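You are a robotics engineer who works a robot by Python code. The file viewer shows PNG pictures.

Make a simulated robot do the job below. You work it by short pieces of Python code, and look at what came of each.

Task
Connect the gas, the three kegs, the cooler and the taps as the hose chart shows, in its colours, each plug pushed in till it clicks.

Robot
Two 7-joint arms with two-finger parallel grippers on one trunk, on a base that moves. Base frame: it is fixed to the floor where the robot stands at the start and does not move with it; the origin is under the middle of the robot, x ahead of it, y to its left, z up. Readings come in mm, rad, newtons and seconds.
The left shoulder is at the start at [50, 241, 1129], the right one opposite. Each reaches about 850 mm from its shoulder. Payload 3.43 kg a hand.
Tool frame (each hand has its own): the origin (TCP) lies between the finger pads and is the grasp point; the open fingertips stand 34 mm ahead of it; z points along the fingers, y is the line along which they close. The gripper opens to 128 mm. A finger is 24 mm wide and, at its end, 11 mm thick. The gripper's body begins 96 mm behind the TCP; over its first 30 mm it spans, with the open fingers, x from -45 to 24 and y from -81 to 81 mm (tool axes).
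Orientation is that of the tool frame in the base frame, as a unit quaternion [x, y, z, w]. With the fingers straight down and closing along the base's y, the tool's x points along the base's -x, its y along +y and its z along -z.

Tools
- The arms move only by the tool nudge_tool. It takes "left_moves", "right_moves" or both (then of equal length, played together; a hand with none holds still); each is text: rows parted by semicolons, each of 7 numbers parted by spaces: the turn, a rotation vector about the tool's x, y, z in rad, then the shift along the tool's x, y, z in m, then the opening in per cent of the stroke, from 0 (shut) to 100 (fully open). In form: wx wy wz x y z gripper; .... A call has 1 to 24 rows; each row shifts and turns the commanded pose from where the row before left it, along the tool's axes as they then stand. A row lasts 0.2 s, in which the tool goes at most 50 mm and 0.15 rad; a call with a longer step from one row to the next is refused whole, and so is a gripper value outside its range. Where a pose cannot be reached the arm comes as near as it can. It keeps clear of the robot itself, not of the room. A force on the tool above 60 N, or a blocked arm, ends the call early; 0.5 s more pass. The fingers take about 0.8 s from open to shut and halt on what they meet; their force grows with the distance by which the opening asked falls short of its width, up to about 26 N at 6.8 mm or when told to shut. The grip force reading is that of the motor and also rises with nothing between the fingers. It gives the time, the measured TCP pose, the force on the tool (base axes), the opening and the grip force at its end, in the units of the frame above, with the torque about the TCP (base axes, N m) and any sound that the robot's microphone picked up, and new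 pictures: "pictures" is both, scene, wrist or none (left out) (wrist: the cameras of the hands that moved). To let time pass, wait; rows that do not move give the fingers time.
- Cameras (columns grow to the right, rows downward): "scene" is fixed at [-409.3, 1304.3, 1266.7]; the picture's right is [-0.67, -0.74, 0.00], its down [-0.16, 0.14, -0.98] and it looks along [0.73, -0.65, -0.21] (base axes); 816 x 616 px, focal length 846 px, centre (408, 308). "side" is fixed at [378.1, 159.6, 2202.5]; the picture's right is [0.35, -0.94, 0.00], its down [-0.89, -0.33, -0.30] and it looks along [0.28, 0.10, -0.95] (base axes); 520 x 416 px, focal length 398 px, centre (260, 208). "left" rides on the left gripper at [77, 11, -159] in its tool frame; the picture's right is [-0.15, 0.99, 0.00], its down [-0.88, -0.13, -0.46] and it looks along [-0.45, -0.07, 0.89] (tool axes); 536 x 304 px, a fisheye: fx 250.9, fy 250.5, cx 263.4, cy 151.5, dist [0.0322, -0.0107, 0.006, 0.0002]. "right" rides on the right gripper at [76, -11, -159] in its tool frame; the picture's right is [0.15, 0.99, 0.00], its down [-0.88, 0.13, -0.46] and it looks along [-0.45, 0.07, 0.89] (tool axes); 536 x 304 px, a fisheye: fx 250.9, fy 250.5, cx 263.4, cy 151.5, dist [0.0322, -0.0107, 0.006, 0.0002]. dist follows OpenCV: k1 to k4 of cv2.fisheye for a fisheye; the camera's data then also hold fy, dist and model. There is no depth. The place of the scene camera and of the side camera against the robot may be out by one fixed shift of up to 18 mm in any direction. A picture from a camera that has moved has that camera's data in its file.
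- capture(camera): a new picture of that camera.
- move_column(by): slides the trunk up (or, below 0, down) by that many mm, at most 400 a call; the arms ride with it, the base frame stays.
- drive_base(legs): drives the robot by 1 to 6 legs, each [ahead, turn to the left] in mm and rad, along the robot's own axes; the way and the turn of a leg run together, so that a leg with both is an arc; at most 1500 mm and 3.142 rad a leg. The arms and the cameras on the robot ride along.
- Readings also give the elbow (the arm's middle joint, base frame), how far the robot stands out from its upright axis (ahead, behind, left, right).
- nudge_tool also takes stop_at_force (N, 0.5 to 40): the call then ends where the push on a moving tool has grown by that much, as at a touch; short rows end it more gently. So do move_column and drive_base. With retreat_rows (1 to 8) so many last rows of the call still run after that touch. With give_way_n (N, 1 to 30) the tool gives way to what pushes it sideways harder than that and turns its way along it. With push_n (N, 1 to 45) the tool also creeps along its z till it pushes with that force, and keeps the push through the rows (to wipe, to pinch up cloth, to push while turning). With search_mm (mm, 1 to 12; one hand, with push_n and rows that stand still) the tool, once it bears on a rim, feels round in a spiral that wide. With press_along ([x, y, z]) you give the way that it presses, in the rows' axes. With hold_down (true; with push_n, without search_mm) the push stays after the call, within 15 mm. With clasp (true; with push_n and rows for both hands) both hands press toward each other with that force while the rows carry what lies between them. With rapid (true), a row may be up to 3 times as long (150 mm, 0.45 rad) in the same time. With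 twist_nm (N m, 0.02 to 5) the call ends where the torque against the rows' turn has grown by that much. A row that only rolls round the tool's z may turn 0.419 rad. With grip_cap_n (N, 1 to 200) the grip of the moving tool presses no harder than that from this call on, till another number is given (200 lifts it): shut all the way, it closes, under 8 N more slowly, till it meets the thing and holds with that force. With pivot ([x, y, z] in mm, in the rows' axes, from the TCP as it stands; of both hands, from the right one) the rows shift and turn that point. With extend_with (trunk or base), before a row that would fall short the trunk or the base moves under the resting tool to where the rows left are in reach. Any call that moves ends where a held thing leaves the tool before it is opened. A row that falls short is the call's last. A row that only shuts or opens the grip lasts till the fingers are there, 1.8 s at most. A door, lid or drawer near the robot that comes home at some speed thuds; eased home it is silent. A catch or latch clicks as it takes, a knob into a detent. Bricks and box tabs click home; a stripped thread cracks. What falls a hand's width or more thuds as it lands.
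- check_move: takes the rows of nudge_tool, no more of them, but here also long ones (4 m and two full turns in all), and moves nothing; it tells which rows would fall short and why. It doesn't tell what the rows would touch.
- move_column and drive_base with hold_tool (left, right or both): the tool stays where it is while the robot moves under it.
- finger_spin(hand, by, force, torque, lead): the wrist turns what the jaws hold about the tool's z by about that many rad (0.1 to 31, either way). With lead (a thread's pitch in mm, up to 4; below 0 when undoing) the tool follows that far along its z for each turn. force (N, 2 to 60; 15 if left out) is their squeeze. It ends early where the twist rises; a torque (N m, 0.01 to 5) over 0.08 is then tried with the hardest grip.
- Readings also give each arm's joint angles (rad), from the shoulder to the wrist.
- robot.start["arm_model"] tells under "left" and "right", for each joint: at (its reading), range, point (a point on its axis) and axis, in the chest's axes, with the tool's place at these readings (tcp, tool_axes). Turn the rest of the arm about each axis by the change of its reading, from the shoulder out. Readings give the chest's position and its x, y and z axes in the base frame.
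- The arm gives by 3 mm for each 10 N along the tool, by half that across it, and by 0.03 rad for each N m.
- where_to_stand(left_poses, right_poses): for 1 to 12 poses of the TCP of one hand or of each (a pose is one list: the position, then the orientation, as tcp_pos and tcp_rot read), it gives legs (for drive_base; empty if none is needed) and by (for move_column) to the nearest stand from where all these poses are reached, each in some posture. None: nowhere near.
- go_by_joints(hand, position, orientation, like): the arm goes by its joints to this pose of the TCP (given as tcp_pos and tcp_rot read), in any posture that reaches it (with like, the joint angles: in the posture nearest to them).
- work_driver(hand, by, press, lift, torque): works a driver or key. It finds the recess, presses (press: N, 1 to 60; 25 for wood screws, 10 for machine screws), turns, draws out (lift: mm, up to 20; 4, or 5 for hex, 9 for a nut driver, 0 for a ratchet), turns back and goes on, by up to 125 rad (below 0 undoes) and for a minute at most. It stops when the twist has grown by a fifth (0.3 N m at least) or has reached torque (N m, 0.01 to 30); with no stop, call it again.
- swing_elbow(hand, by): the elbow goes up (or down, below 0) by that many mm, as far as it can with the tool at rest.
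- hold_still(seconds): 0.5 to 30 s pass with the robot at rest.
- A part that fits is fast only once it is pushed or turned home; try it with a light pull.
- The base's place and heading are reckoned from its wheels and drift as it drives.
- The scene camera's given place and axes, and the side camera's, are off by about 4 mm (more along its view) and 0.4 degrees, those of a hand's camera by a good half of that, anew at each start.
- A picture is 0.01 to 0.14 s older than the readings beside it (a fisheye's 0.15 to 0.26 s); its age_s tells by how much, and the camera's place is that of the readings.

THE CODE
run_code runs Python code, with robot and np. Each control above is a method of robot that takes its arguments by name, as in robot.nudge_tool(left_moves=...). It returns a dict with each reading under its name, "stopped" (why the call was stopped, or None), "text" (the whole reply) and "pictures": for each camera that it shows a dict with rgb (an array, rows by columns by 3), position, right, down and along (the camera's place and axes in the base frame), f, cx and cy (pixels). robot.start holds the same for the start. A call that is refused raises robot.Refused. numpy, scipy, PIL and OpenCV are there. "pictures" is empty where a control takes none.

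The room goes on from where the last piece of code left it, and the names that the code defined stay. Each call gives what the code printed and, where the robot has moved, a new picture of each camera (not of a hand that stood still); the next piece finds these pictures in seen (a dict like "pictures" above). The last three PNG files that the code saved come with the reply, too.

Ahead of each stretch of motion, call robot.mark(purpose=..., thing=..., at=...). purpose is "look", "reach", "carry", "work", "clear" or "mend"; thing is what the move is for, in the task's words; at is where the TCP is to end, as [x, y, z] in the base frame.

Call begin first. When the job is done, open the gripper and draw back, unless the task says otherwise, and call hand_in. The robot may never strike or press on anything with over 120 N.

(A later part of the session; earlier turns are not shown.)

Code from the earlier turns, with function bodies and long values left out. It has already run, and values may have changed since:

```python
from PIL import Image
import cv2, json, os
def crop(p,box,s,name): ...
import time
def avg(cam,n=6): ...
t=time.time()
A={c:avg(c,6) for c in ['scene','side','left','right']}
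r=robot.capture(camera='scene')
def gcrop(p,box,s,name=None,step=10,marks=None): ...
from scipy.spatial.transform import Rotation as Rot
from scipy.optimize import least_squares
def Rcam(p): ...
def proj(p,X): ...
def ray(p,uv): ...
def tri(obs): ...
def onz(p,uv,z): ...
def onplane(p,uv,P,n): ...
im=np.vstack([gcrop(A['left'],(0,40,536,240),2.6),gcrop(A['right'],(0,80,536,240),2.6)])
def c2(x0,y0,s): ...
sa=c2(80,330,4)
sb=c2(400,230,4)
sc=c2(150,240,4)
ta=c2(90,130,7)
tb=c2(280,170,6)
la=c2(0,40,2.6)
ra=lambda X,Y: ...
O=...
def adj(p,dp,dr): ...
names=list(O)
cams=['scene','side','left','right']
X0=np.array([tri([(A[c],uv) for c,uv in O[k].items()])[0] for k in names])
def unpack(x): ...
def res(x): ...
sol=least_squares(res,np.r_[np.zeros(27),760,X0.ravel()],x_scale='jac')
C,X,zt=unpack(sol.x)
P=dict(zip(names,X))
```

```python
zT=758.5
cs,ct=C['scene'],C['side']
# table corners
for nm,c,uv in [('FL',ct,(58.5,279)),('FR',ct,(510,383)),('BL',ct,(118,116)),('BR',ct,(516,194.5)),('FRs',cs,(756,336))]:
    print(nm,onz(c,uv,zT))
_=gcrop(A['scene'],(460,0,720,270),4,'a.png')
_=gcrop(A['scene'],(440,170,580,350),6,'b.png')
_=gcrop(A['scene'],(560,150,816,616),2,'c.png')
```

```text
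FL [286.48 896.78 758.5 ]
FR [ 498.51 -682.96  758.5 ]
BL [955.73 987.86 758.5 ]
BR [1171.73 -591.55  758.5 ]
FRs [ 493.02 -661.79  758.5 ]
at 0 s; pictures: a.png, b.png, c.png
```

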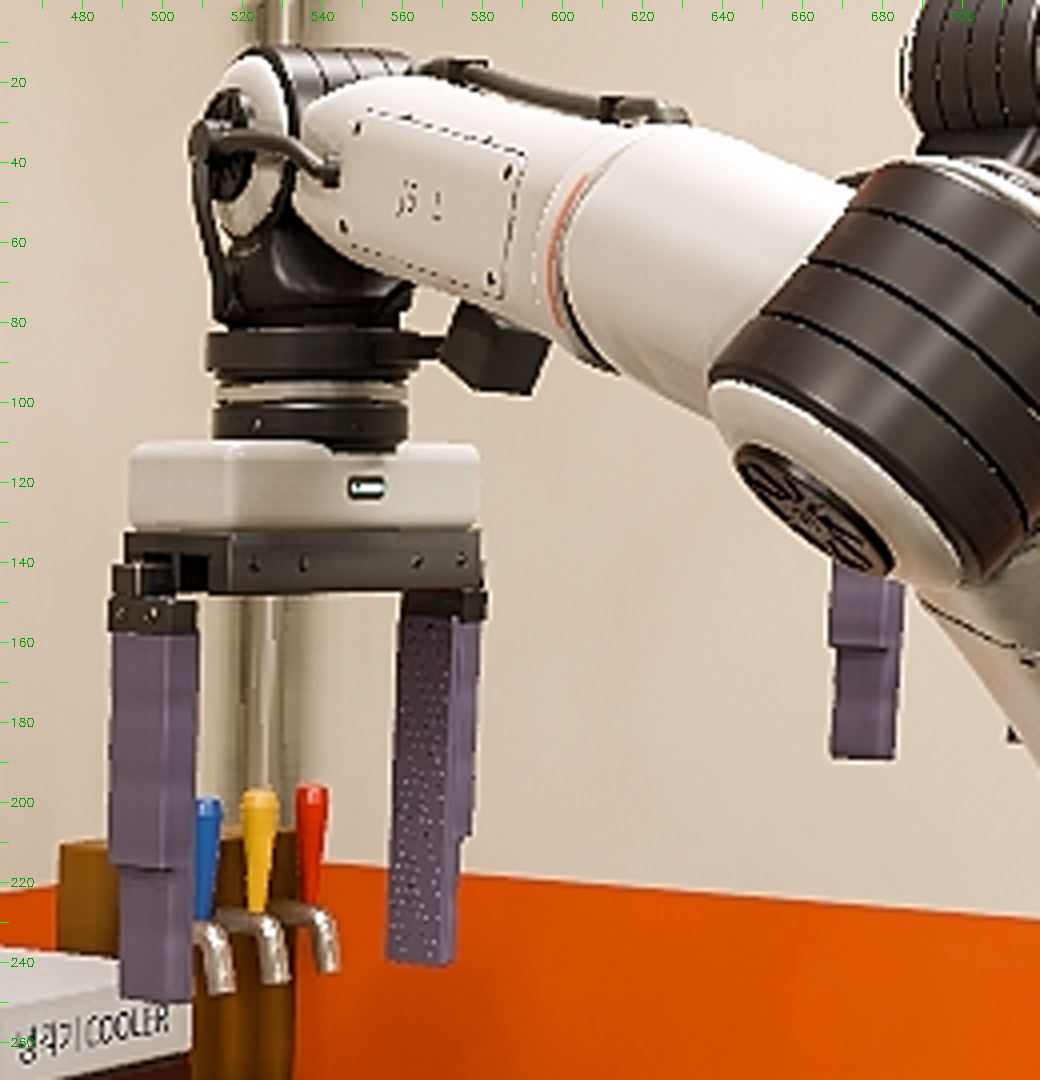

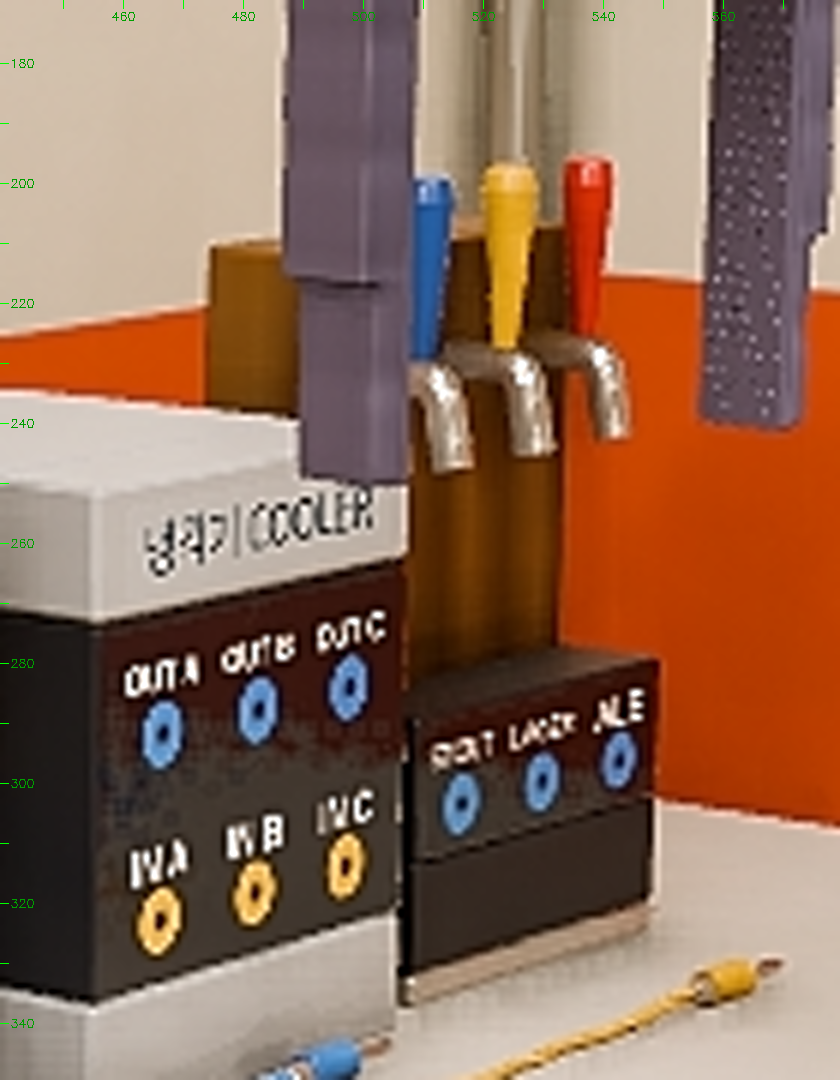

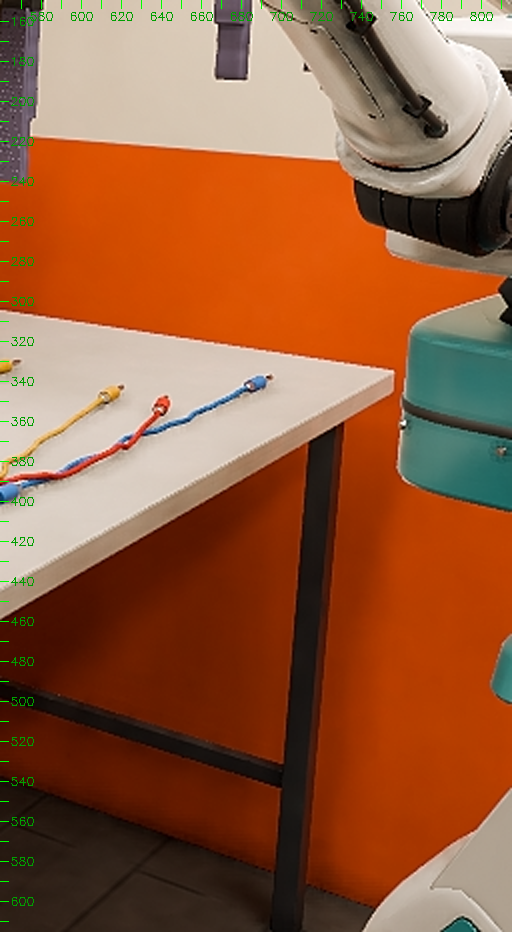

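```python
TH=np.radians(7.7)
U=np.array([np.cos(TH),np.sin(TH),0]);V=np.array([-np.sin(TH),np.cos(TH),0]);Z=np.array([0,0,1.])
RT=np.array([U,V,Z]).T
def toT(X): return np.array(X)@RT
def frT(X): return np.array(X)@RT.T
for k in P: print(k,toT(P[k]))
print('corners',toT([286.48,896.78,758.5]),toT([498.5,-683,758.5]),toT([955.7,987.9,758.5]))
sd=c2(440,170,6)
def T2(s,t): 
    X,e=tri([(cs,s),(ct,t)]); return toT(X),np.array(e)
print('spout blue',T2(sd(452,466),tb(910,262)))
print('spout yel',T2(sd(535,452),tb(1020,288)))
print('handle yel top',T2(sd(510,165),tb(1122,192)))
print('handle blue top',T2(sd(431,178),tb(1003,165)))
print('cooler top FL',T2(sd(100,492),tb(428,178)))
print('cooler bot FL',toT(onz(cs,sb(220,513),zT)),'FR',toT(onz(cs,sb(424,448),zT)))
print('gas top FL',T2(sc(80,424),ta(421,192)),'FR',T2(sc(407,352),ta(736,256)))
print('gas base FL',toT(onz(cs,sa(381,467),zT)),toT(onz(cs,sa(707,358),zT)))
for nm,uv in [('lager',ta(965,397)),('ale',ta(1275,459)),('stout',tb(205,228))]: print(nm,'front',toT(onz(ct,uv,zT)))
print('keg head L top',T2(sc(465,168),ta(803,178)), T2(sc(640,135),ta(1026,222)))
print('tap base',toT(onz(cs,sb(433,430),zT)),toT(onz(cs,sb(594,378),zT)))
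# robot waist front
for y in (0,100,150): print(y,onplane(cs,(760,370),np.array([0,y,0]),np.array([0,1,0])),onplane(cs,(765,315),np.array([0,y,0]),np.array([0,1,0])),onplane(cs,(752,265),np.array([0,y,0]),np.array([0,1,0])))
# rectified top view
def topview(p,z,box,s=1.0):
    u0,u1,v0,v1=box
    vv,uu=np.meshgrid(np.arange(v1,v0,-1/s),np.arange(u1,u0,-1/s))
    X=frT(np.stack([uu,vv,np.full_like(uu,z)],-1).reshape(-1,3))
    uv=proj(p,X).reshape(uu.shape+(2,)).astype(np.float32)
    return cv2.remap(p['rgb'],uv[...,0],uv[...,1],cv2.INTER_CUBIC)
im=np.vstack([topview(ct,766,(380,1000,-750,880),0.9),topview(cs,766,(380,1000,-750,880),0.9)]); Image.fromarray(im).save('a.png')
```

```text
B1L [839.93 531.95 766.74]
B1R [830.97 -13.29 766.6 ]
B2L [811.18 340.69 767.18]
B2R [ 809.34 -204.42  766.85]
Y1L [777.79 370.34 766.73]
Y1R [ 761.09 -415.78  766.74]
Y2L [739.53 762.55 766.63]
Y2R [724.57 -23.24 766.51]
R1L [688.43 541.12 766.56]
R1R [ 672.64 -163.9   766.72]
R2L [614.25 727.41 766.54]
R2R [620.5   22.56 766.88]
R3L [546.64 322.36 766.84]
R3R [ 536.09 -374.54  766.91]
Y3L [468.14 390.42 766.71]
Y3R [ 602.82 -383.39  766.64]
B3L [510.35   8.85 766.91]
B3R [ 494.72 -537.49  766.57]
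LOW [864.82 581.33 856.85]
MID [864.39 527.33 856.8 ]
HIGH [865.25 472.58 856.59]
LG [873.85 379.98 957.33]
LB [874.94 325.16 956.65]
AG [874.1  209.62 957.12]
AB [875.2  154.73 956.29]
SG [860.95  39.   956.93]
SB [861.83 -16.01 956.25]
OA [ 834.84 -128.35  901.49]
OB [ 834.54 -188.2   901.56]
OC [ 834.71 -248.38  901.39]
IA [ 834.32 -127.97  831.89]
IB [ 833.94 -187.6   831.63]
IC [ 834.55 -248.77  830.72]
TS [ 851.03 -354.43  836.  ]
TL [ 849.71 -412.59  836.16]
TA [ 848.57 -470.64  836.1 ]
corners [404.05 850.31 758.5 ] [ 402.49 -743.63  758.5 ] [1079.45  850.94  758.5 ]
spout blue (array([ 857.43, -353.51,  972.45]), array([1.53, 1.53]))
spout yel (array([ 855.77, -412.25,  971.83]), array([1.6, 1.6]))
handle yel top (array([ 870.82, -409.08, 1087.22]), array([0.81, 0.81]))
handle blue top (array([ 872.14, -352.17, 1085.91]), array([0.12, 0.12]))
cooler top FL (array([838.87, -92.57, 994.28]), array([0.86, 0.86]))
cooler bot FL [838.99 -93.34 758.5 ] FR [ 832.42 -283.63  758.5 ]
gas top FL (array([869.85, 605.65, 923.31]), array([0.26, 0.26])) FR (array([870.26, 443.03, 922.03]), array([0.65, 0.65]))
gas base FL [865.62 609.92 758.5 ] [865.26 443.32 758.5 ]
lager front [878.66 342.15 758.5 ]
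ale front [879.88 168.08 758.5 ]
stout front [865.26   2.39 758.5 ]
keg head L top (array([884.46, 400.08, 995.52]), array([4.45, 4.45])) (array([886.24, 293.33, 994.8 ]), array([3.25, 3.25]))
tap base [ 852.18 -322.83  758.5 ] [ 848.39 -502.14  758.5 ]
0 [173.99   0.   875.61] [174.32   0.   966.3 ] [ 202.74    0.   1043.  ]
100 [128.45 100.   905.68] [128.75 100.   989.36] [ 154.98  100.   1060.15]
150 [105.68 150.   920.71] [ 105.97  150.   1000.9 ] [ 131.1   150.   1068.73]
at 0 s; pictures: a.png
```

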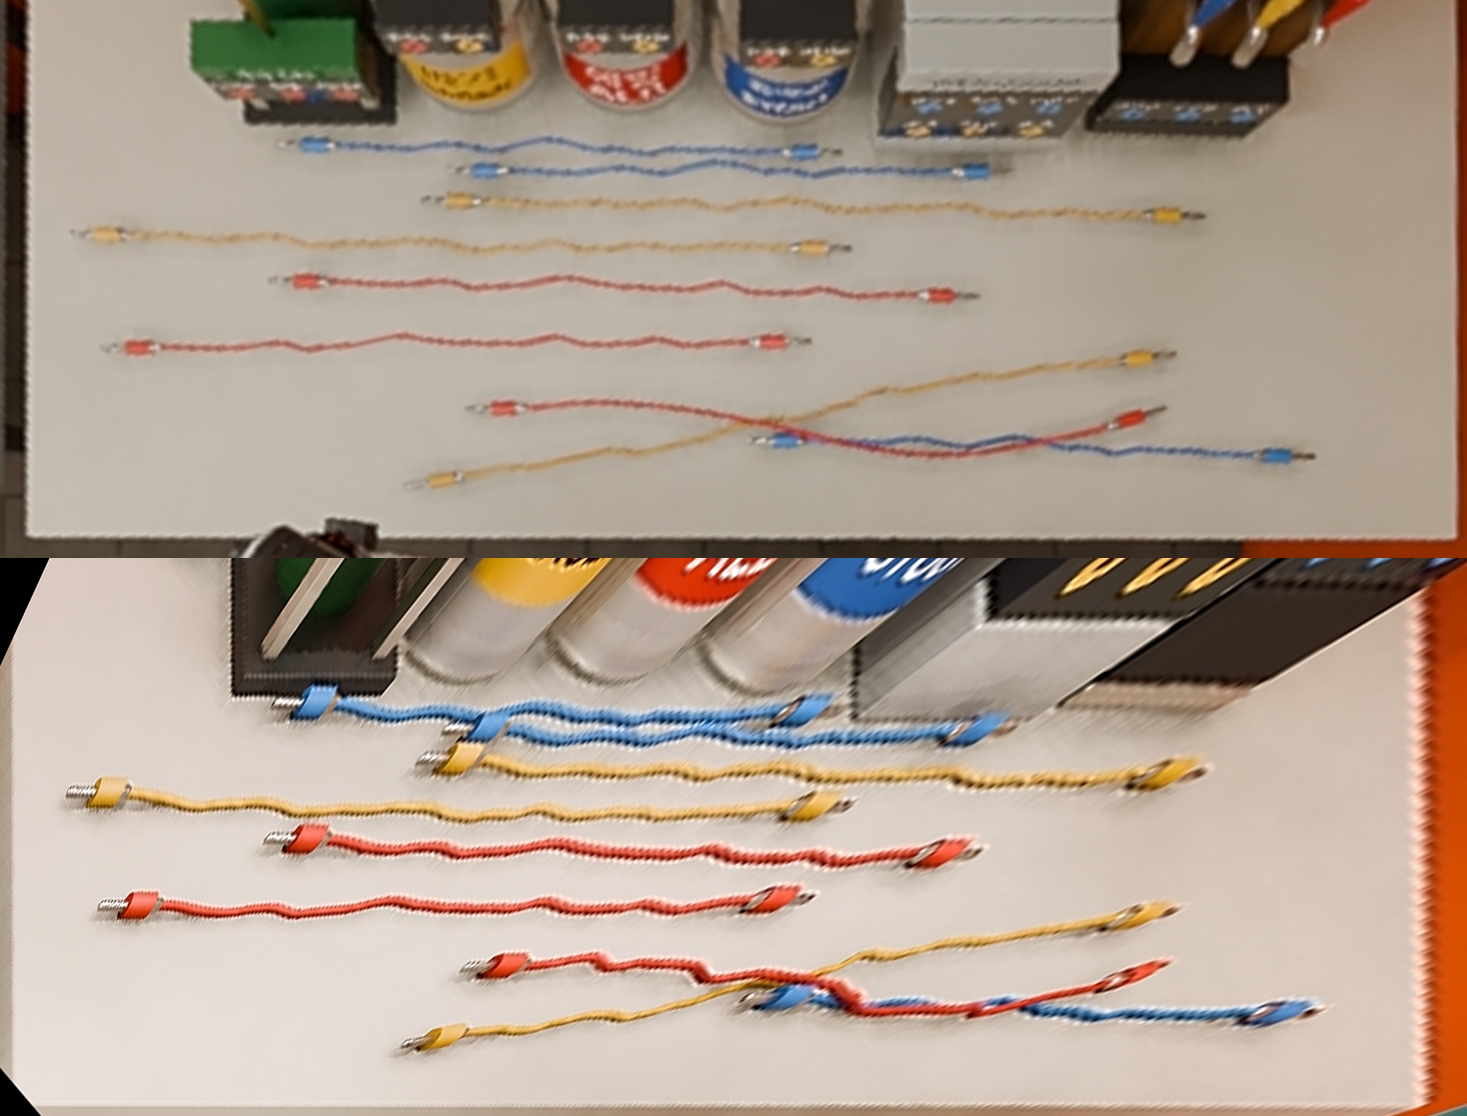

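```python
im=np.vstack([gcrop(A['left'],(0,0,270,80),5),gcrop(A['right'],(130,0,400,60),5)]); Image.fromarray(im).save('a.png')
_=gcrop(A['side'],(150,330,450,416),4,'b.png')
_=gcrop(A['scene'],(680,0,816,616),2,'c.png')
print(tri([(C['left'],(178,30)),(C['right'],(305,25))]),tri([(C['left'],(118,48)),(C['right'],(231,14))]))
```

```text
(array([176.72, 137.94, 433.08]), [np.float64(1.3463689145130984), np.float64(1.3463689145131386)]) (array([ 174.87, -128.61,  402.3 ]), [np.float64(1.1673989738867028), np.float64(1.1673989738867119)])
at 0 s; pictures: a.png, b.png, c.png
```

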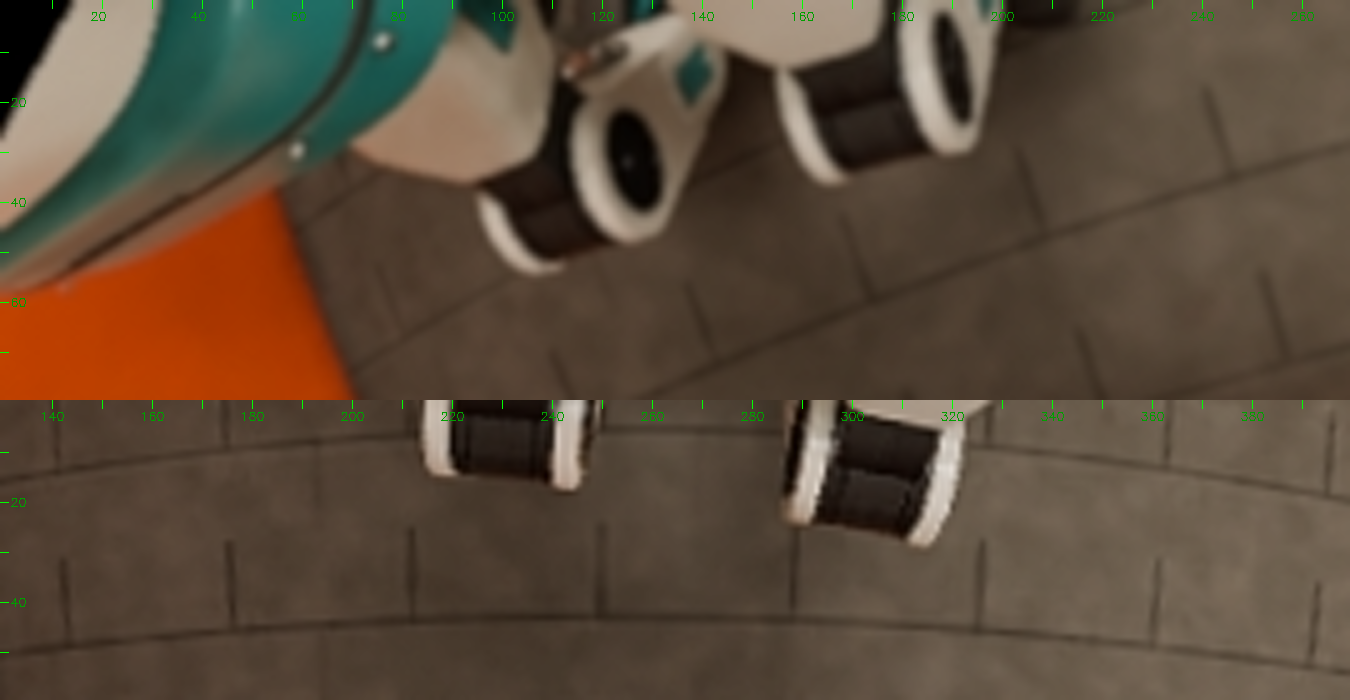

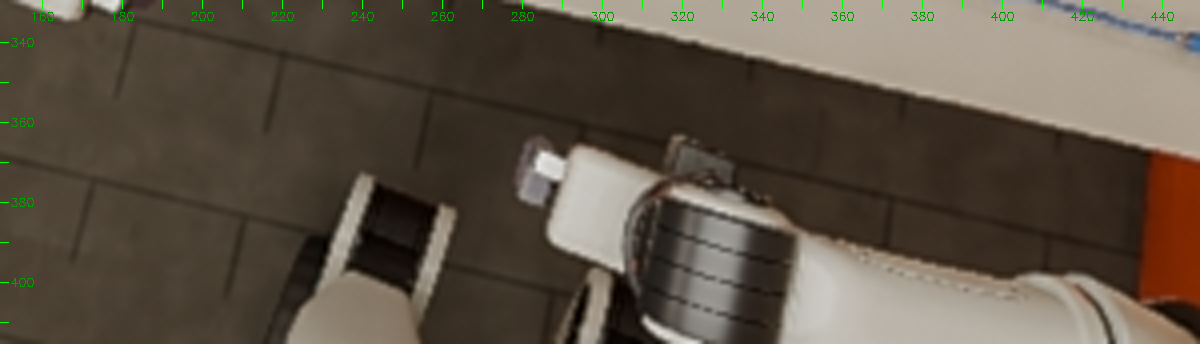

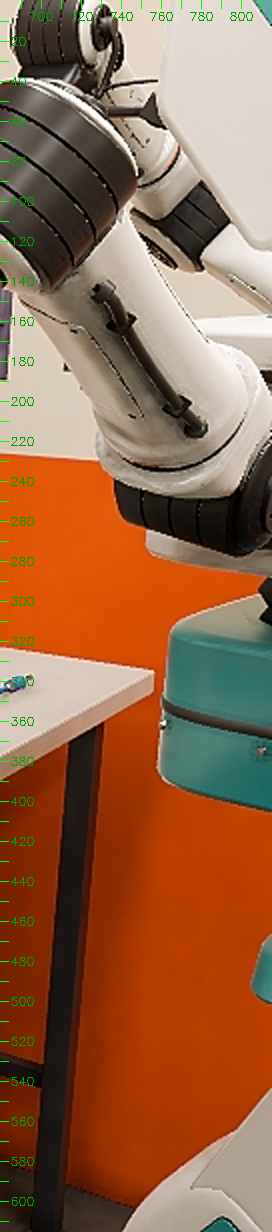

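```python
AM=robot.start['arm_model']
def rod(a,t):
    K=np.array([[0,-a[2],a[1]],[a[2],0,-a[0]],[-a[1],a[0],0]]); return np.eye(3)+np.sin(t)*K+(1-np.cos(t))*K@K
MD={}
for h in ('left','right'):
    m=AM[h]; ax=np.array(m['axis']); ax/=np.linalg.norm(ax,axis=1)[:,None]
    R0=np.array(m['tool_axes']).T; u_,_,vt=np.linalg.svd(R0)
    MD[h]=dict(at=np.array(m['at']),ax=ax,pt=np.array(m['point']),tcp=np.array(m['tcp']),R0=u_@vt,rng=np.array(m['range']))
def fk(h,q):
    m=MD[h]; R=np.eye(3); t=np.zeros(3); axs=[];pts=[]
    for i in range(7):
        axs.append(R@m['ax'][i]); pts.append(R@m['pt'][i]+t)
        Ri=rod(m['ax'][i],q[i]-m['at'][i]); t=t+R@(m['pt'][i]-Ri@m['pt'][i]); R=R@Ri
    return R@m['tcp']+t,R@m['R0'],np.array(axs),np.array(pts)
def ik(h,p,R,q0,it=60):
    q=np.array(q0,float); lo,hi=MD[h]['rng'].T; lo=lo+0.03;hi=hi-0.03
    for k in range(it):
        pp,RR,ax,pt=fk(h,q)
        e=np.r_[(p-pp)/300,Rot.from_matrix(R@RR.T).as_rotvec()]
        if np.linalg.norm(e)<1e-4: break
        J=np.vstack([np.cross(ax,pp-pt).T/300,ax.T])
        for _ in range(3):
            dq=J.T@np.linalg.solve(J@J.T+1e-3*np.eye(6),e)
            bl=((q>=hi)&(dq>0))|((q<=lo)&(dq<0))
            if not bl.any(): break
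            J[:,bl]=0
        s=np.abs(dq).max(); q=np.clip(q+dq*min(1,0.3/max(s,1e-9)),lo,hi)
    return q,np.linalg.norm(e[:3])*300+np.linalg.norm(e[3:])*200
def toolR(yaw,tilt,roll=0):
    # table frame; yaw = direction of the pin (0 = towards the sockets), tilt from the vertical, degrees
    y_,a=np.radians(yaw),np.radians(tilt)
    d=np.array([np.cos(y_),np.sin(y_),0]); y=np.array([-np.sin(y_),np.cos(y_),0])
    z=d*np.sin(a)-Z*np.cos(a); R=np.array([np.cross(y,z),y,z]).T
    return rod(d,np.radians(roll))@R
PT={k:toT(P[k]) for k in P}
def wrist_d(h,tip,R,st):
    u,v,hd,zc=st; Rb=rod(Z,np.radians(hd)); sh=np.array([u,v,zc])+Rb@np.array([50,241 if h=='left' else -241,0])
    return np.linalg.norm(tip-R[:,2]*270.5-sh)
for h in ('left','right'):
    q=MD[h]['at'].copy(); best=0
    for e in np.linspace(0.035,0.6,30):
        q[3]=e; _,_,_,pt=fk(h,q); best=max(best,np.linalg.norm(pt[5]-pt[1]))
    print(h,best)
def need(k,yaw=None,tilt=35):
    if k[1].isdigit(): return PT[k],toolR((90 if k[2]=='L' else -90) if yaw is None else yaw,tilt)
    return PT[k]-[12,0,0],toolR(0,tilt)
for st in [(230,0,0,1100),(230,0,20,1100),(230,0,-20,1100),(230,100,0,1100),(230,100,22,1100),(230,100,-25,1100)]:
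    print(st)
    for h in ('left','right'):
        print('  ',h,' '.join('%s:%d'%(k,wrist_d(h,*need(k,{'B1R':-70,'B2L':80,'B1L':70,'B2R':-80}.get(k)),st)) for k in PT if wrist_d(h,*need(k,{'B1R':-70,'B2L':80,'B1L':70,'B2R':-80}.get(k)),st)<610))
```

```text
left 611.297180577218
right 611.3370642797963
(230, 0, 0, 1100)
   left B1L:538 B1R:521 B2L:519 B2R:592 Y1L:510 Y2L:598 Y2R:471 R1L:447 R1R:478 R2L:483 R2R:363 R3L:298 R3R:538 Y3L:218 Y3R:580 B3L:464 LOW:539 MID:506 HIGH:478 LG:455 LB:442 AG:435 AB:443 SG:467 SB:494 OA:535 OB:578 IA:536 IB:579
   right B2R:548 Y1R:494 Y2R:590 R1R:469 R2R:551 R3L:500 R3R:280 Y3L:524 Y3R:341 B3L:272 B3R:280 AB:588 SG:505 SB:478 OA:404 OB:391 OC:388 IA:406 IB:393 IC:390 TS:421 TL:439 TA:464
(230, 0, 20, 1100)
   left B1R:604 B2L:602 Y1L:594 Y2R:553 R1L:526 R1R:552 R2L:544 R2R:445 R3L:377 R3R:586 Y3L:295 B3L:513 LOW:606 MID:577 HIGH:553 LG:535 LB:525 AG:519 AB:526 SG:545 SB:568 OA:602 IA:602
   right B1R:551 B2L:592 B2R:465 Y1L:606 Y1R:420 Y2R:512 R1R:388 R2R:480 R3L:435 R3R:209 Y3L:471 Y3R:268 B3L:197 B3R:246 AG:550 AB:510 SG:423 SB:394 OA:319 OB:309 OC:311 IA:321 IB:311 IC:314 TS:357 TL:384 TA:416
(230, 0, -20, 1100)
   left B1L:475 B1R:439 B2L:439 B2R:509 Y1L:433 Y2L:561 Y2R:389 R1L:389 R1R:397 R2L:457 R2R:285 R3L:221 R3R:476 Y3L:158 Y3R:513 B3L:402 LOW:503 MID:464 HIGH:429 LG:394 LB:375 AG:356 AB:361 SG:383 SB:411 OA:457 OB:503 OC:552 IA:458 IB:504 IC:554
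   right Y1R:577 R1R:544 R2R:609 R3L:552 R3R:360 Y3L:562 Y3R:423 B3L:348 B3R:349 SG:579 SB:554 OA:487 OB:476 OC:473 IA:488 IB:477 IC:475 TS:503 TL:518 TA:538
(230, 100, 0, 1100)
   left B1L:520 B1R:551 B2L:538 Y1L:525 Y2L:542 Y2R:503 R1L:425 R1R:537 R2L:421 R2R:393 R3L:337 Y3L:243 B3L:550 LOW:482 MID:457 HIGH:438 LG:435 LB:435 AG:453 AB:473 SG:518 SB:552 OA:609 IA:609
   right B1R:578 B2R:522 Y1R:508 Y2R:533 R1R:429 R2R:479 R3L:422 R3R:290 Y3L:435 Y3R:352 B3L:255 B3R:341 AG:558 AB:526 SG:458 SB:440 OA:388 OB:390 OC:402 IA:390 IB:392 IC:404 TS:458 TL:487 TA:521
(230, 100, 22, 1100)
   left Y2R:588 R1L:516 R2L:498 R2R:477 R3L:416 Y3L:321 B3L:596 LOW:565 MID:544 HIGH:528 LG:527 LB:527 AG:543 AB:560 SG:596
   right B1R:487 B2L:521 B2R:433 Y1L:532 Y1R:438 Y2R:443 R1L:597 R1R:339 R2R:395 R3L:344 R3R:233 Y3L:371 Y3R:289 B3L:186 B3R:325 LG:597 LB:554 AG:469 AB:435 SG:365 SB:348 OA:302 OB:312 OC:334 IA:304 IB:314 IC:336 TS:405 TL:443 TA:484
(230, 100, -25, 1100)
   left B1L:433 B1R:447 B2L:435 B2R:546 Y1L:423 Y2L:489 Y2R:400 R1L:342 R1R:439 R2L:379 R2R:293 R3L:241 R3R:551 Y3L:156 Y3R:582 B3L:476 LOW:428 MID:394 HIGH:366 LG:348 LB:340 AG:350 AB:368 SG:416 SB:452 OA:515 OB:566 IA:516 IB:566
   right R1R:527 R2R:559 R3L:495 R3R:387 Y3L:489 Y3R:452 B3L:354 B3R:417 SG:555 SB:541 OA:494 OB:496 OC:506 IA:496 IB:497 IC:508 TS:555 TL:579 TA:607
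at 0 s; pictures: none, as the robot has not moved
```

```python
for nm,uv in [('pelvis',(806,492)),('pelvis top',(816,466)),('thigh',(816,525)),('thigh2',(775,594)),('knee',(742,615)),('torso bottom',(761,388))]:
    print(nm,[onplane(cs,uv,np.array([0,y,0]),np.array([0,1,0]))[[0,2]] for y in (60,130,190)])
print(tri([(C['left'],(76,8)),(cs,(811,375))]),tri([(C['left'],(59,30)),(cs,(762,362))]))
def tv(p,z,box,s,step=20):
    im=np.ascontiguousarray(topview(p,z,box,s)); u0,u1,v0,v1=box
    for u in range((u0//step+1)*step,u1,step):
        Y=int((u1-u)*s); cv2.line(im,(0,Y),(10,Y),(0,130,0),1); cv2.putText(im,str(u),(12,Y+4),0,0.4,(0,130,0),1)
    for v in range((v0//step+1)*step,v1,step):
        X=int((v1-v)*s); cv2.line(im,(X,0),(X,10),(0,130,0),1)
        if v%(2*step)==0: cv2.putText(im,str(v),(X-12,22),0,0.4,(0,130,0),1)
    return im
Image.fromarray(np.vstack([tv(ct,763,(700,900,180,620),3),tv(ct,763,(700,900,-280,160),3)])).save('a.png')
```

```text
pelvis [array([ 59.49, 722.23]), array([ 32.55, 752.98]), array([  9.45, 779.33])]
pelvis top [array([ 49.39, 767.15]), array([ 23.01, 795.36]), array([  0.41, 819.53])]
thigh [array([ 39.96, 675.75]), array([ 14.12, 709.13]), array([ -8.03, 737.74])]
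thigh2 [array([ 89.21, 539.28]), array([ 60.59, 580.39]), array([ 36.05, 615.62])]
knee [array([138.15, 479.4 ]), array([106.76, 523.89]), array([ 79.84, 562.03])]
torso bottom [array([142.48, 865.78]), array([110.84, 888.4 ]), array([ 83.71, 907.79])]
(array([ 84.87,  78.16, 890.93]), [np.float64(24.76178236003866), np.float64(24.76178236003858)]) (array([138.57,  68.22, 911.29]), [np.float64(2.8518314968116205), np.float64(2.8518314968116014)])
at 0 s; pictures: a.png
```

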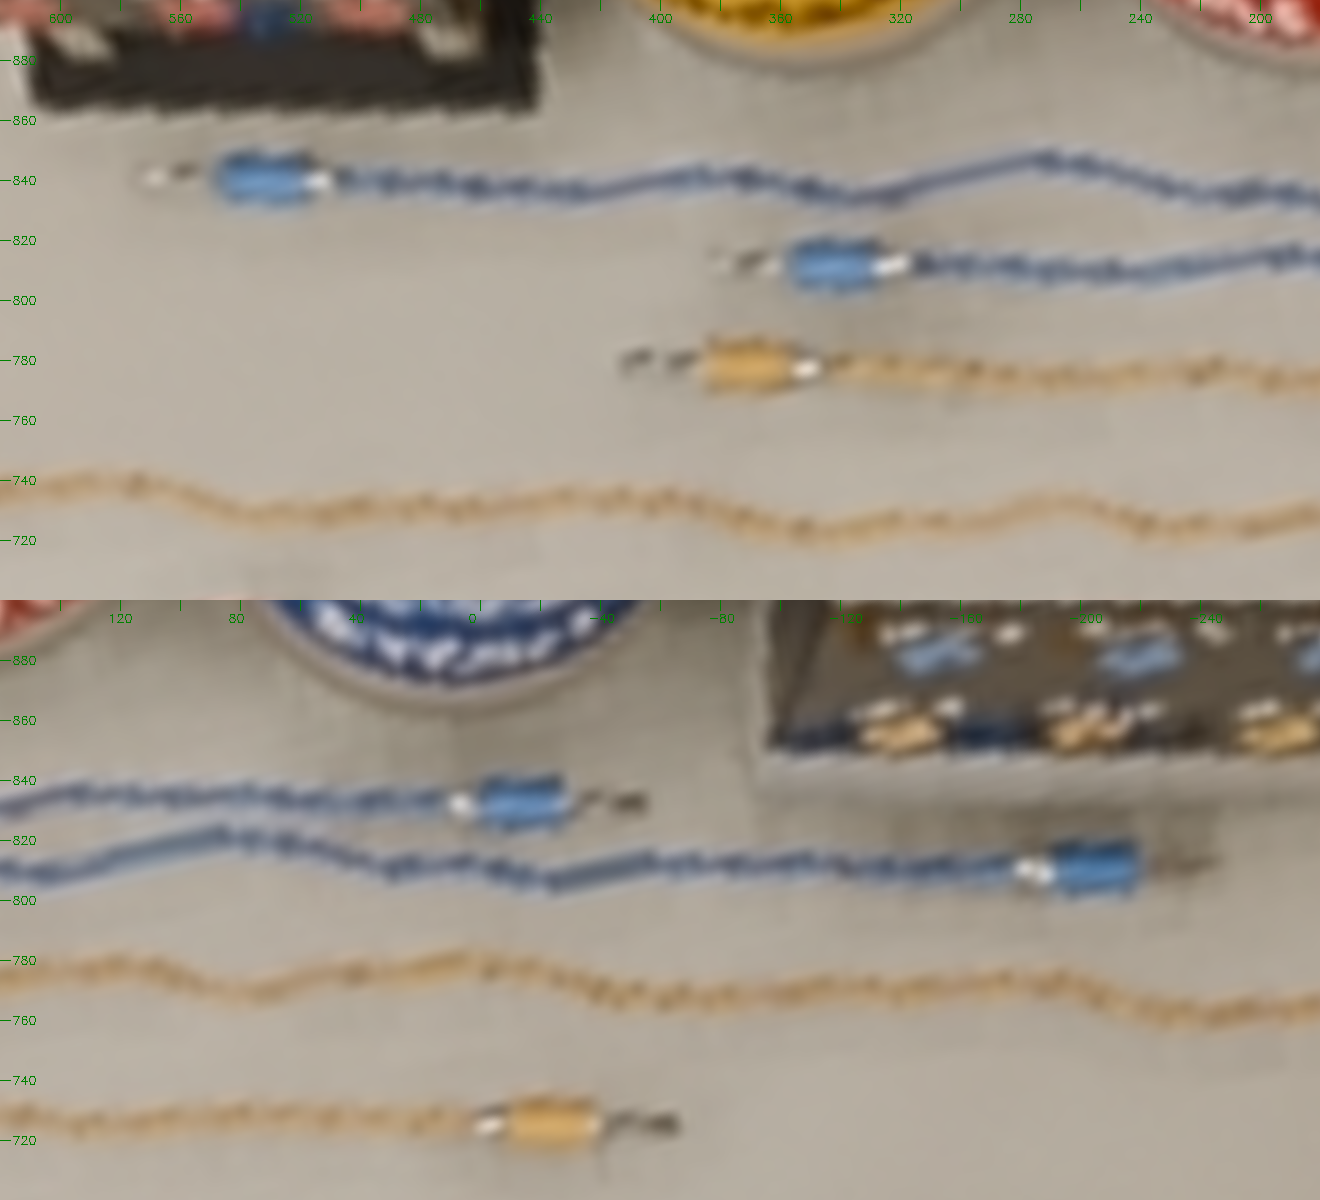

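```python
YW={'B1R':-70,'B2L':80,'B1L':70,'B2R':-80}
for st in [(275,0,0,1129),(275,40,0,1129),(275,0,-8,1129),(275,-40,0,1129),(275,80,-8,1129),(275,40,20,1129)]:
    print(st)
    for h in ('left','right'):
        print('  ',h,' '.join('%s:%d'%(k,wrist_d(h,*need(k,YW.get(k),40),st)) for k in PT if wrist_d(h,*need(k,YW.get(k),40),st)<620))
```

```text
(275, 0, 0, 1129)
   left B1L:497 B1R:481 B2L:486 B2R:552 Y1L:480 Y2L:562 Y2R:438 R1L:414 R1R:445 R2L:453 R2R:336 R3L:285 R3R:513 Y3L:212 Y3R:551 B3L:472 LOW:495 MID:459 HIGH:428 LG:390 LB:375 AG:366 AB:375 SG:405 SB:436 OA:491 OB:537 OC:587 IA:498 IB:544 IC:594
   right B1R:613 B2R:522 Y1R:462 Y2R:580 R1R:455 R2R:550 R3L:474 R3R:264 Y3L:503 Y3R:319 B3L:253 B3R:260 AG:579 AB:539 SG:449 SB:418 OA:343 OB:328 OC:324 IA:354 IB:339 IC:336 TS:368 TL:389 TA:417
(275, 40, 0, 1129)
   left B1L:489 B1R:490 B2L:494 B2R:573 Y1L:486 Y2L:539 Y2R:448 R1L:404 R1R:467 R2L:426 R2R:344 R3L:301 R3R:548 Y3L:220 Y3R:584 B3L:507 LOW:468 MID:435 HIGH:408 LG:377 LB:368 AG:371 AB:387 SG:427 SB:461 OA:522 OB:570 IA:529 IB:576
   right B1R:588 B2L:607 B2R:508 Y1R:464 Y2R:554 R1R:435 R2R:518 R3L:441 R3R:261 Y3L:467 Y3R:318 B3L:244 B3R:281 AG:549 AB:510 SG:425 SB:398 OA:332 OB:324 OC:327 IA:343 IB:335 IC:339 TS:382 TL:408 TA:440
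(275, 0, -8, 1129)
   left B1L:470 B1R:449 B2L:454 B2R:521 Y1L:448 Y2L:545 Y2R:406 R1L:389 R1R:414 R2L:439 R2R:306 R3L:257 R3R:492 Y3L:190 Y3R:527 B3L:452 LOW:478 MID:440 HIGH:406 LG:363 LB:345 AG:332 AB:341 SG:372 SB:404 OA:463 OB:511 OC:561 IA:470 IB:517 IC:568
   right B2R:554 Y1R:495 Y2R:607 R1R:484 R2R:572 R3L:494 R3R:293 Y3L:518 Y3R:350 B3L:280 B3R:282 AG:605 AB:565 SG:479 SB:449 OA:377 OB:362 OC:358 IA:386 IB:372 IC:369 TS:399 TL:417 TA:442
(275, -40, 0, 1129)
   left B1L:509 B1R:475 B2L:482 B2R:533 Y1L:478 Y2L:588 Y2R:431 R1L:428 R1R:425 R2L:481 R2R:333 R3L:275 R3R:479 Y3L:211 Y3R:519 B3L:438 B3R:609 LOW:523 MID:485 HIGH:451 LG:406 LB:386 AG:365 AB:368 SG:387 SB:414 OA:462 OB:506 OC:554 IA:470 IB:513 IC:561
   right B2R:540 Y1R:464 Y2R:608 R1R:479 R2R:582 R3L:507 R3R:273 Y3L:540 Y3R:326 B3L:267 B3R:244 AG:611 AB:569 SG:475 SB:441 OA:358 OB:337 OC:326 IA:368 IB:348 IC:337 TS:358 TL:373 TA:396
(275, 80, -8, 1129)
   left B1L:453 B1R:470 B2L:472 B2R:565 Y1L:462 Y2L:496 Y2R:429 R1L:369 R1R:462 R2L:384 R2R:325 R3L:293 R3R:564 Y3L:212 Y3R:596 B3L:523 LOW:424 MID:391 HIGH:365 LG:338 LB:333 AG:347 AB:368 SG:419 SB:457 OA:527 OB:578 IA:534 IB:584
   right B1R:595 B2L:613 B2R:529 Y1R:500 Y2R:558 R1R:447 R2R:513 R3L:433 R3R:292 Y3L:448 Y3R:351 B3L:268 B3R:323 AG:547 AB:512 SG:436 SB:414 OA:360 OB:358 OC:367 IA:370 IB:368 IC:378 TS:427 TL:455 TA:488
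(275, 40, 20, 1129)
   left B1L:569 B1R:569 B2L:574 Y1L:566 Y2L:605 Y2R:526 R1L:482 R1R:535 R2L:487 R2R:420 R3L:369 R3R:588 Y3L:284 B3L:546 LOW:534 MID:506 HIGH:483 LG:460 LB:452 AG:456 AB:469 SG:500 SB:530 OA:581 IA:587
   right B1R:510 B2L:529 B2R:427 Y1L:545 Y1R:395 Y2R:478 R1R:357 R2R:452 R3L:381 R3R:205 Y3L:420 Y3R:255 B3L:187 B3R:264 LG:619 LB:571 AG:474 AB:432 SG:343 SB:313 OA:248 OB:245 OC:257 IA:263 IB:260 IC:272 TS:331 TL:365 TA:405
at 0 s; pictures: none, as the robot has not moved
```

```python
def box_edges(lo,hi):
    c=np.array([[x,y,z] for x in (lo[0],hi[0]) for y in (lo[1],hi[1]) for z in (lo[2],hi[2])],float)
    return [(c[i],c[j]) for i in range(8) for j in range(i+1,8) if bin(i^j).count('1')==1]
def draw(im,p,box,s,segs,col=(0,255,0)):
    for a,b in segs:
        uv=proj(p,np.linspace(a,b,8)); pts=((uv-box[:2]+0.5)*s)
        if np.abs(pts).max()<2e4: cv2.polylines(im,[(pts*16).astype(np.int32)],False,col,1,cv2.LINE_AA,4)
    return im
def gboxes(g):
    return [((-12,g/2,-4),(12,g/2+11,34)),((-12,-g/2-11,-4),(12,-g/2,34)),((-12,g/2,-96),(12,g/2+17,-4)),((-12,-g/2-17,-96),(12,-g/2,-4)),((-24,-75,-116),(24,75,-96)),((-45,-72,-146),(24,72,-116))]
def pose(r,h): return np.array(r[h+'_tcp_pos']),Rot.from_quat(r[h+'_tcp_rot']).as_matrix()
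def gsegs(p,R,g): return [(p+R@a,p+R@b) for lo,hi in gboxes(g) for a,b in box_edges(lo,hi)]
r0=robot.start
bx=(470,60,620,270); im=gcrop(A['scene'],bx,5); draw(im,cs,bx,5,gsegs(*pose(r0,'left'),128)); Image.fromarray(im).save('a.png')
ims=[]
for h in ('left','right'):
    bx=(30,80,500,300); im=gcrop(A[h],bx,3); draw(im,A[h],bx,3,gsegs(*pose(r0,h),128)); ims.append(im)
Image.fromarray(np.vstack(ims)).save('b.png')
```

```text
at 0 s; pictures: a.png, b.png
```

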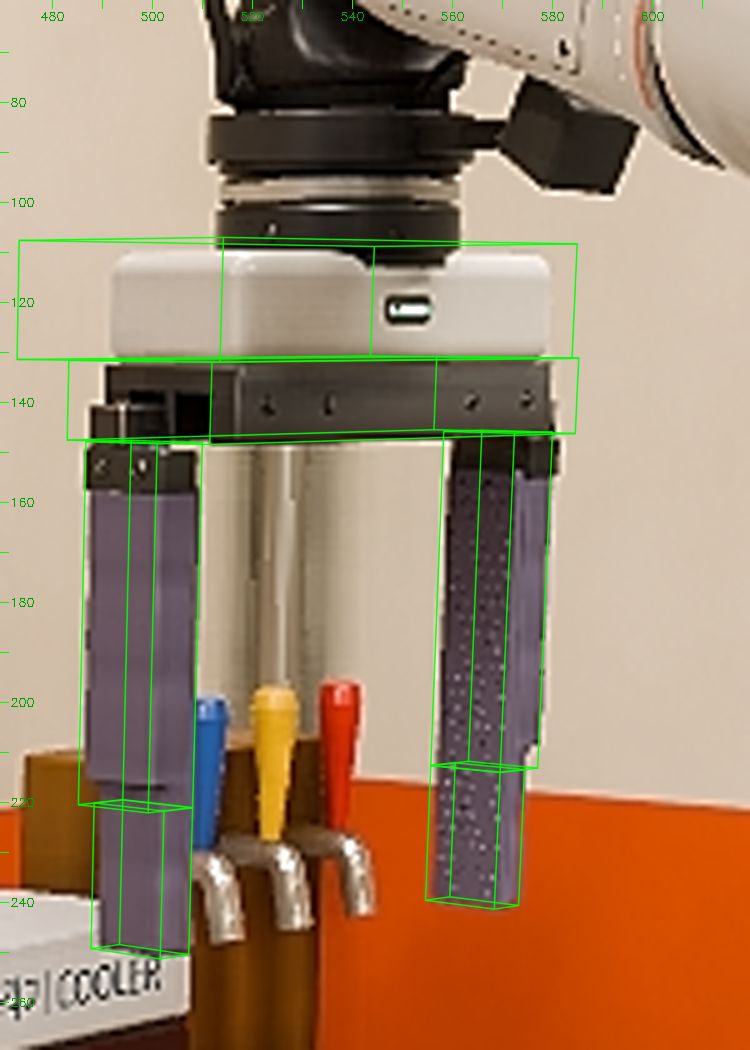

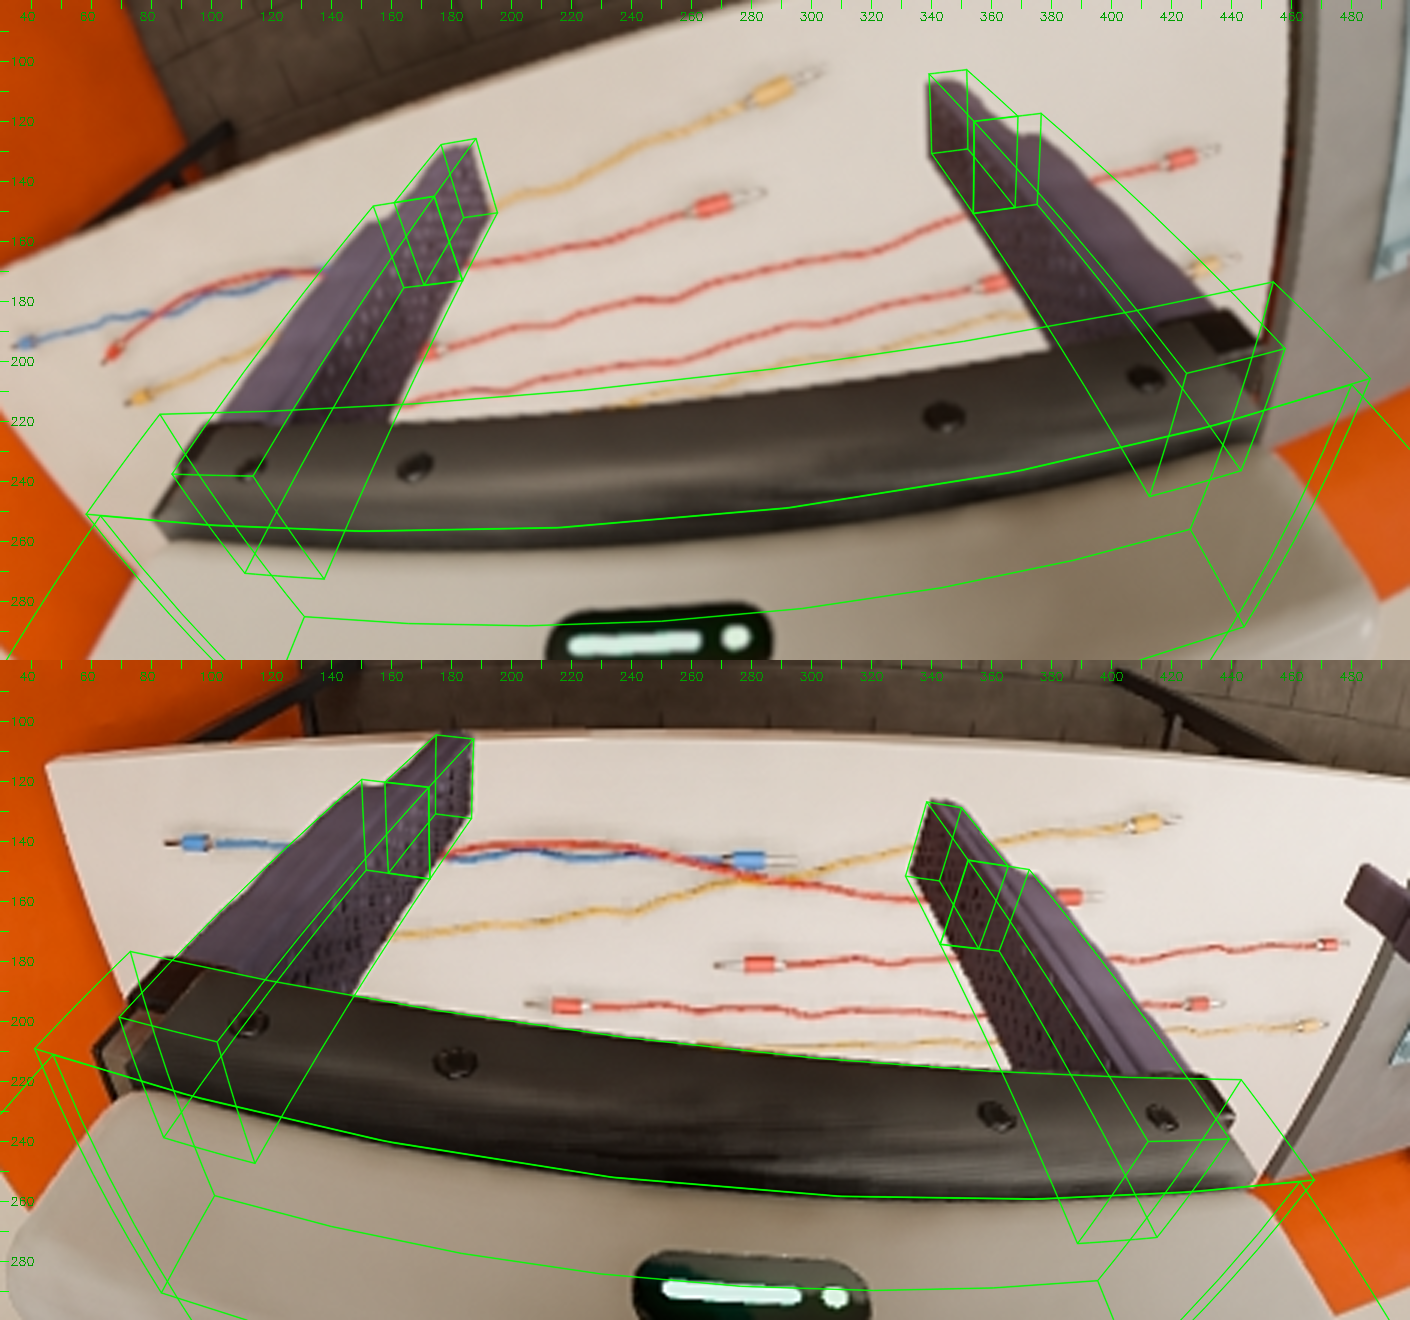

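```python
bx=(175,495,240,535); im1=gcrop(A['scene'],bx,16,step=5)
bx2=(95,478,160,518); im2=gcrop(A['scene'],bx2,16,step=5)
def plug_segs(c,d,L=28,r=8,pl=24,pr=3):
    d=d/np.linalg.norm(d); e1=np.cross(d,Z); e1/=np.linalg.norm(e1); e2=np.cross(d,e1); S=[]
    for s,rr in ((L/2,r),(-L/2,r),(L/2+pl,pr)):
        pts=[c+d*s+rr*(np.cos(t)*e1+np.sin(t)*e2) for t in np.linspace(0,2*np.pi,17)]
        S+=list(zip(pts[:-1],pts[1:]))
    return S
draw(im1,cs,bx,16,plug_segs(P['R2L'],V)); draw(im2,cs,bx2,16,plug_segs(P['Y2L'],V))
Image.fromarray(np.vstack([im1,im2])).save('a.png')
```

```text
at 0 s; pictures: a.png
```

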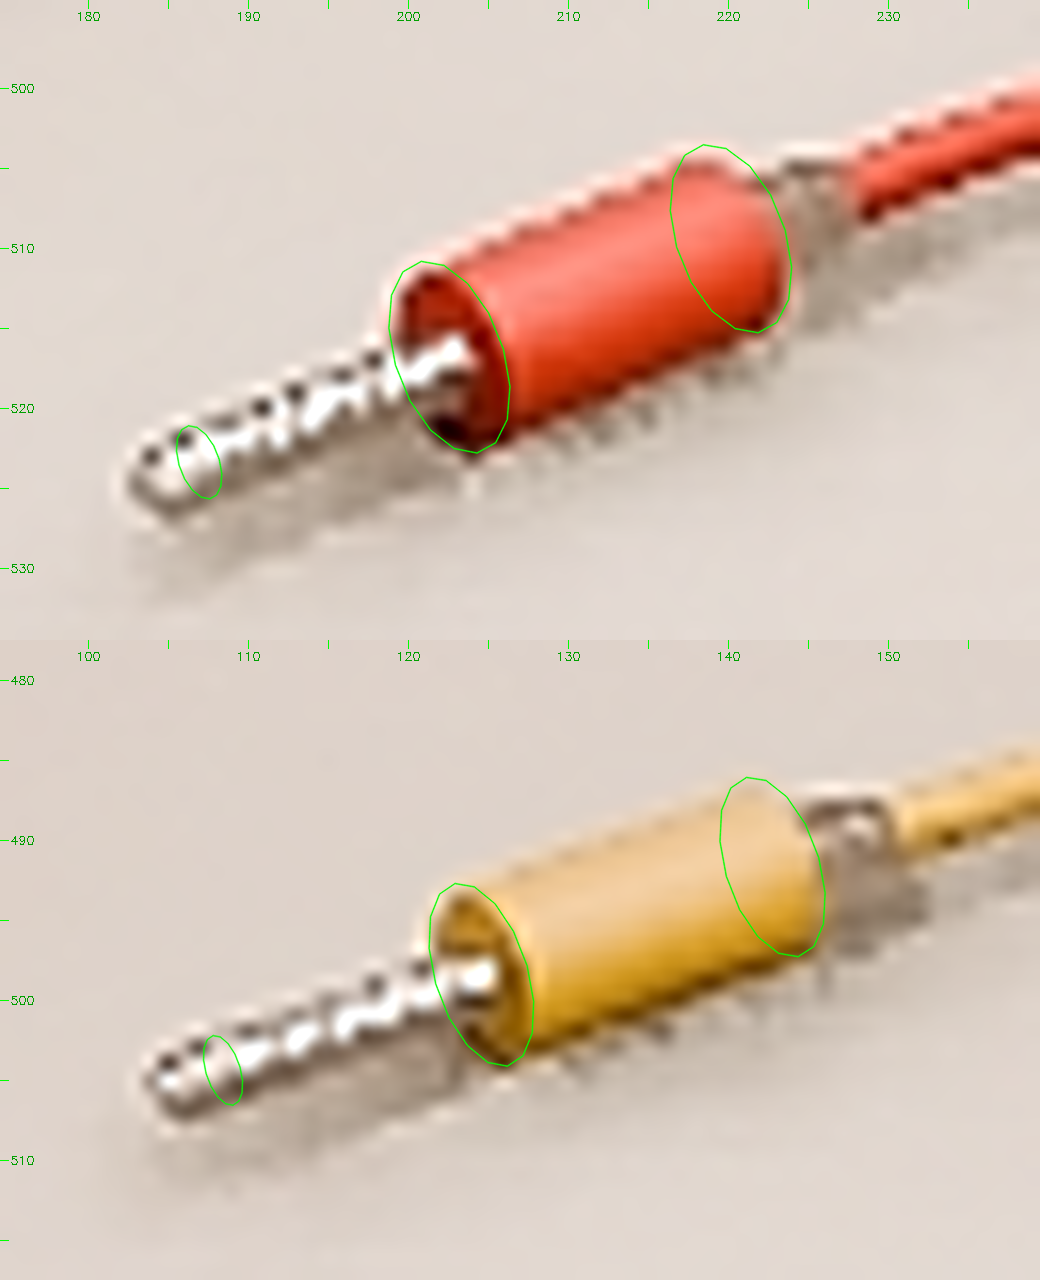

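```python
MR=RT.T.copy(); Mt=np.zeros(3)      # odometry frame -> table frame
def o2T(p): return MR@np.array(p)+Mt
def T2o(p): return MR.T@(np.array(p)-Mt)
def poseT(r,h):
    p,R=pose(r,h); return o2T(p),MR@R
def arcs(s0,s1):
    def sim(x):
        u,v,h=s0
        for L,t in ((x[0],x[1]),(x[0],x[2])):
            c=L*np.sinc(t/2/np.pi); u+=c*np.cos(h+t/2); v+=c*np.sin(h+t/2); h+=t
        return np.array([u-s1[0],v-s1[1],(h-s1[2])*300])
    x=least_squares(sim,[np.hypot(s1[0]-s0[0],s1[1]-s0[1])/2,0,0]).x
    return [[round(x[0],1),round(x[1],4)],[round(x[0],1),round(x[2],4)]]
legs=arcs((1.3,-0.6,-0.006-TH),(280,10,0)); print(legs)
robot.mark(purpose='reach',thing='hoses on the table',at=[585.,85.,1195.])
r=robot.drive_base(legs=legs); print(r['text'])
```

```text
[[np.float64(139.8), np.float64(0.2865)], [np.float64(139.8), np.float64(-0.1461)]]
time_s: 2.7
left_tcp_pos: [531.3, 500.5, 1138.7]
left_tcp_rot: [-0.071, 0.997, 0.0, 0.001]
left_ft_force: [0.3, -0.4, -0.8]
left_ft_torque: [-0.02, 0.0, 0.04]
left_finger_gap: 127.8
left_grasp_force: 0.0
left_joint angles: [0.183, 2.115, 0.25, 1.855, 2.231, -1.799, 0.384]
left_elbow: [245.7, 554.6, 1293.8]
right_tcp_pos: [577.8, 95.5, 1195.6]
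right_tcp_rot: [-0.07, 0.998, 0.0, 0.0]
right_ft_force: [0.2, 0.0, 0.3]
right_ft_torque: [-0.05, -0.01, 0.01]
right_finger_gap: 128.0
right_grasp_force: 0.1
right_joint angles: [2.107, 0.131, -1.15, 1.543, -0.993, 2.009, -1.48]
right_elbow: [622.7, -166.0, 1294.7]
trunk travel left (down, up): [-300.0, 101.0]
robot x, y, heading: [277.1, 53.0, 0.144]
stands out: [375.0, 280.0, 575.0, 327.0]
chest position: [277.1, 49.7, 1129.6]
chest axes: [[0.9903, 0.1391, 0.0003], [-0.1391, 0.9903, -0.0001], [-0.0003, 0.0, 1.0]]
at 3 s; pictures: scene, right, left, side
```

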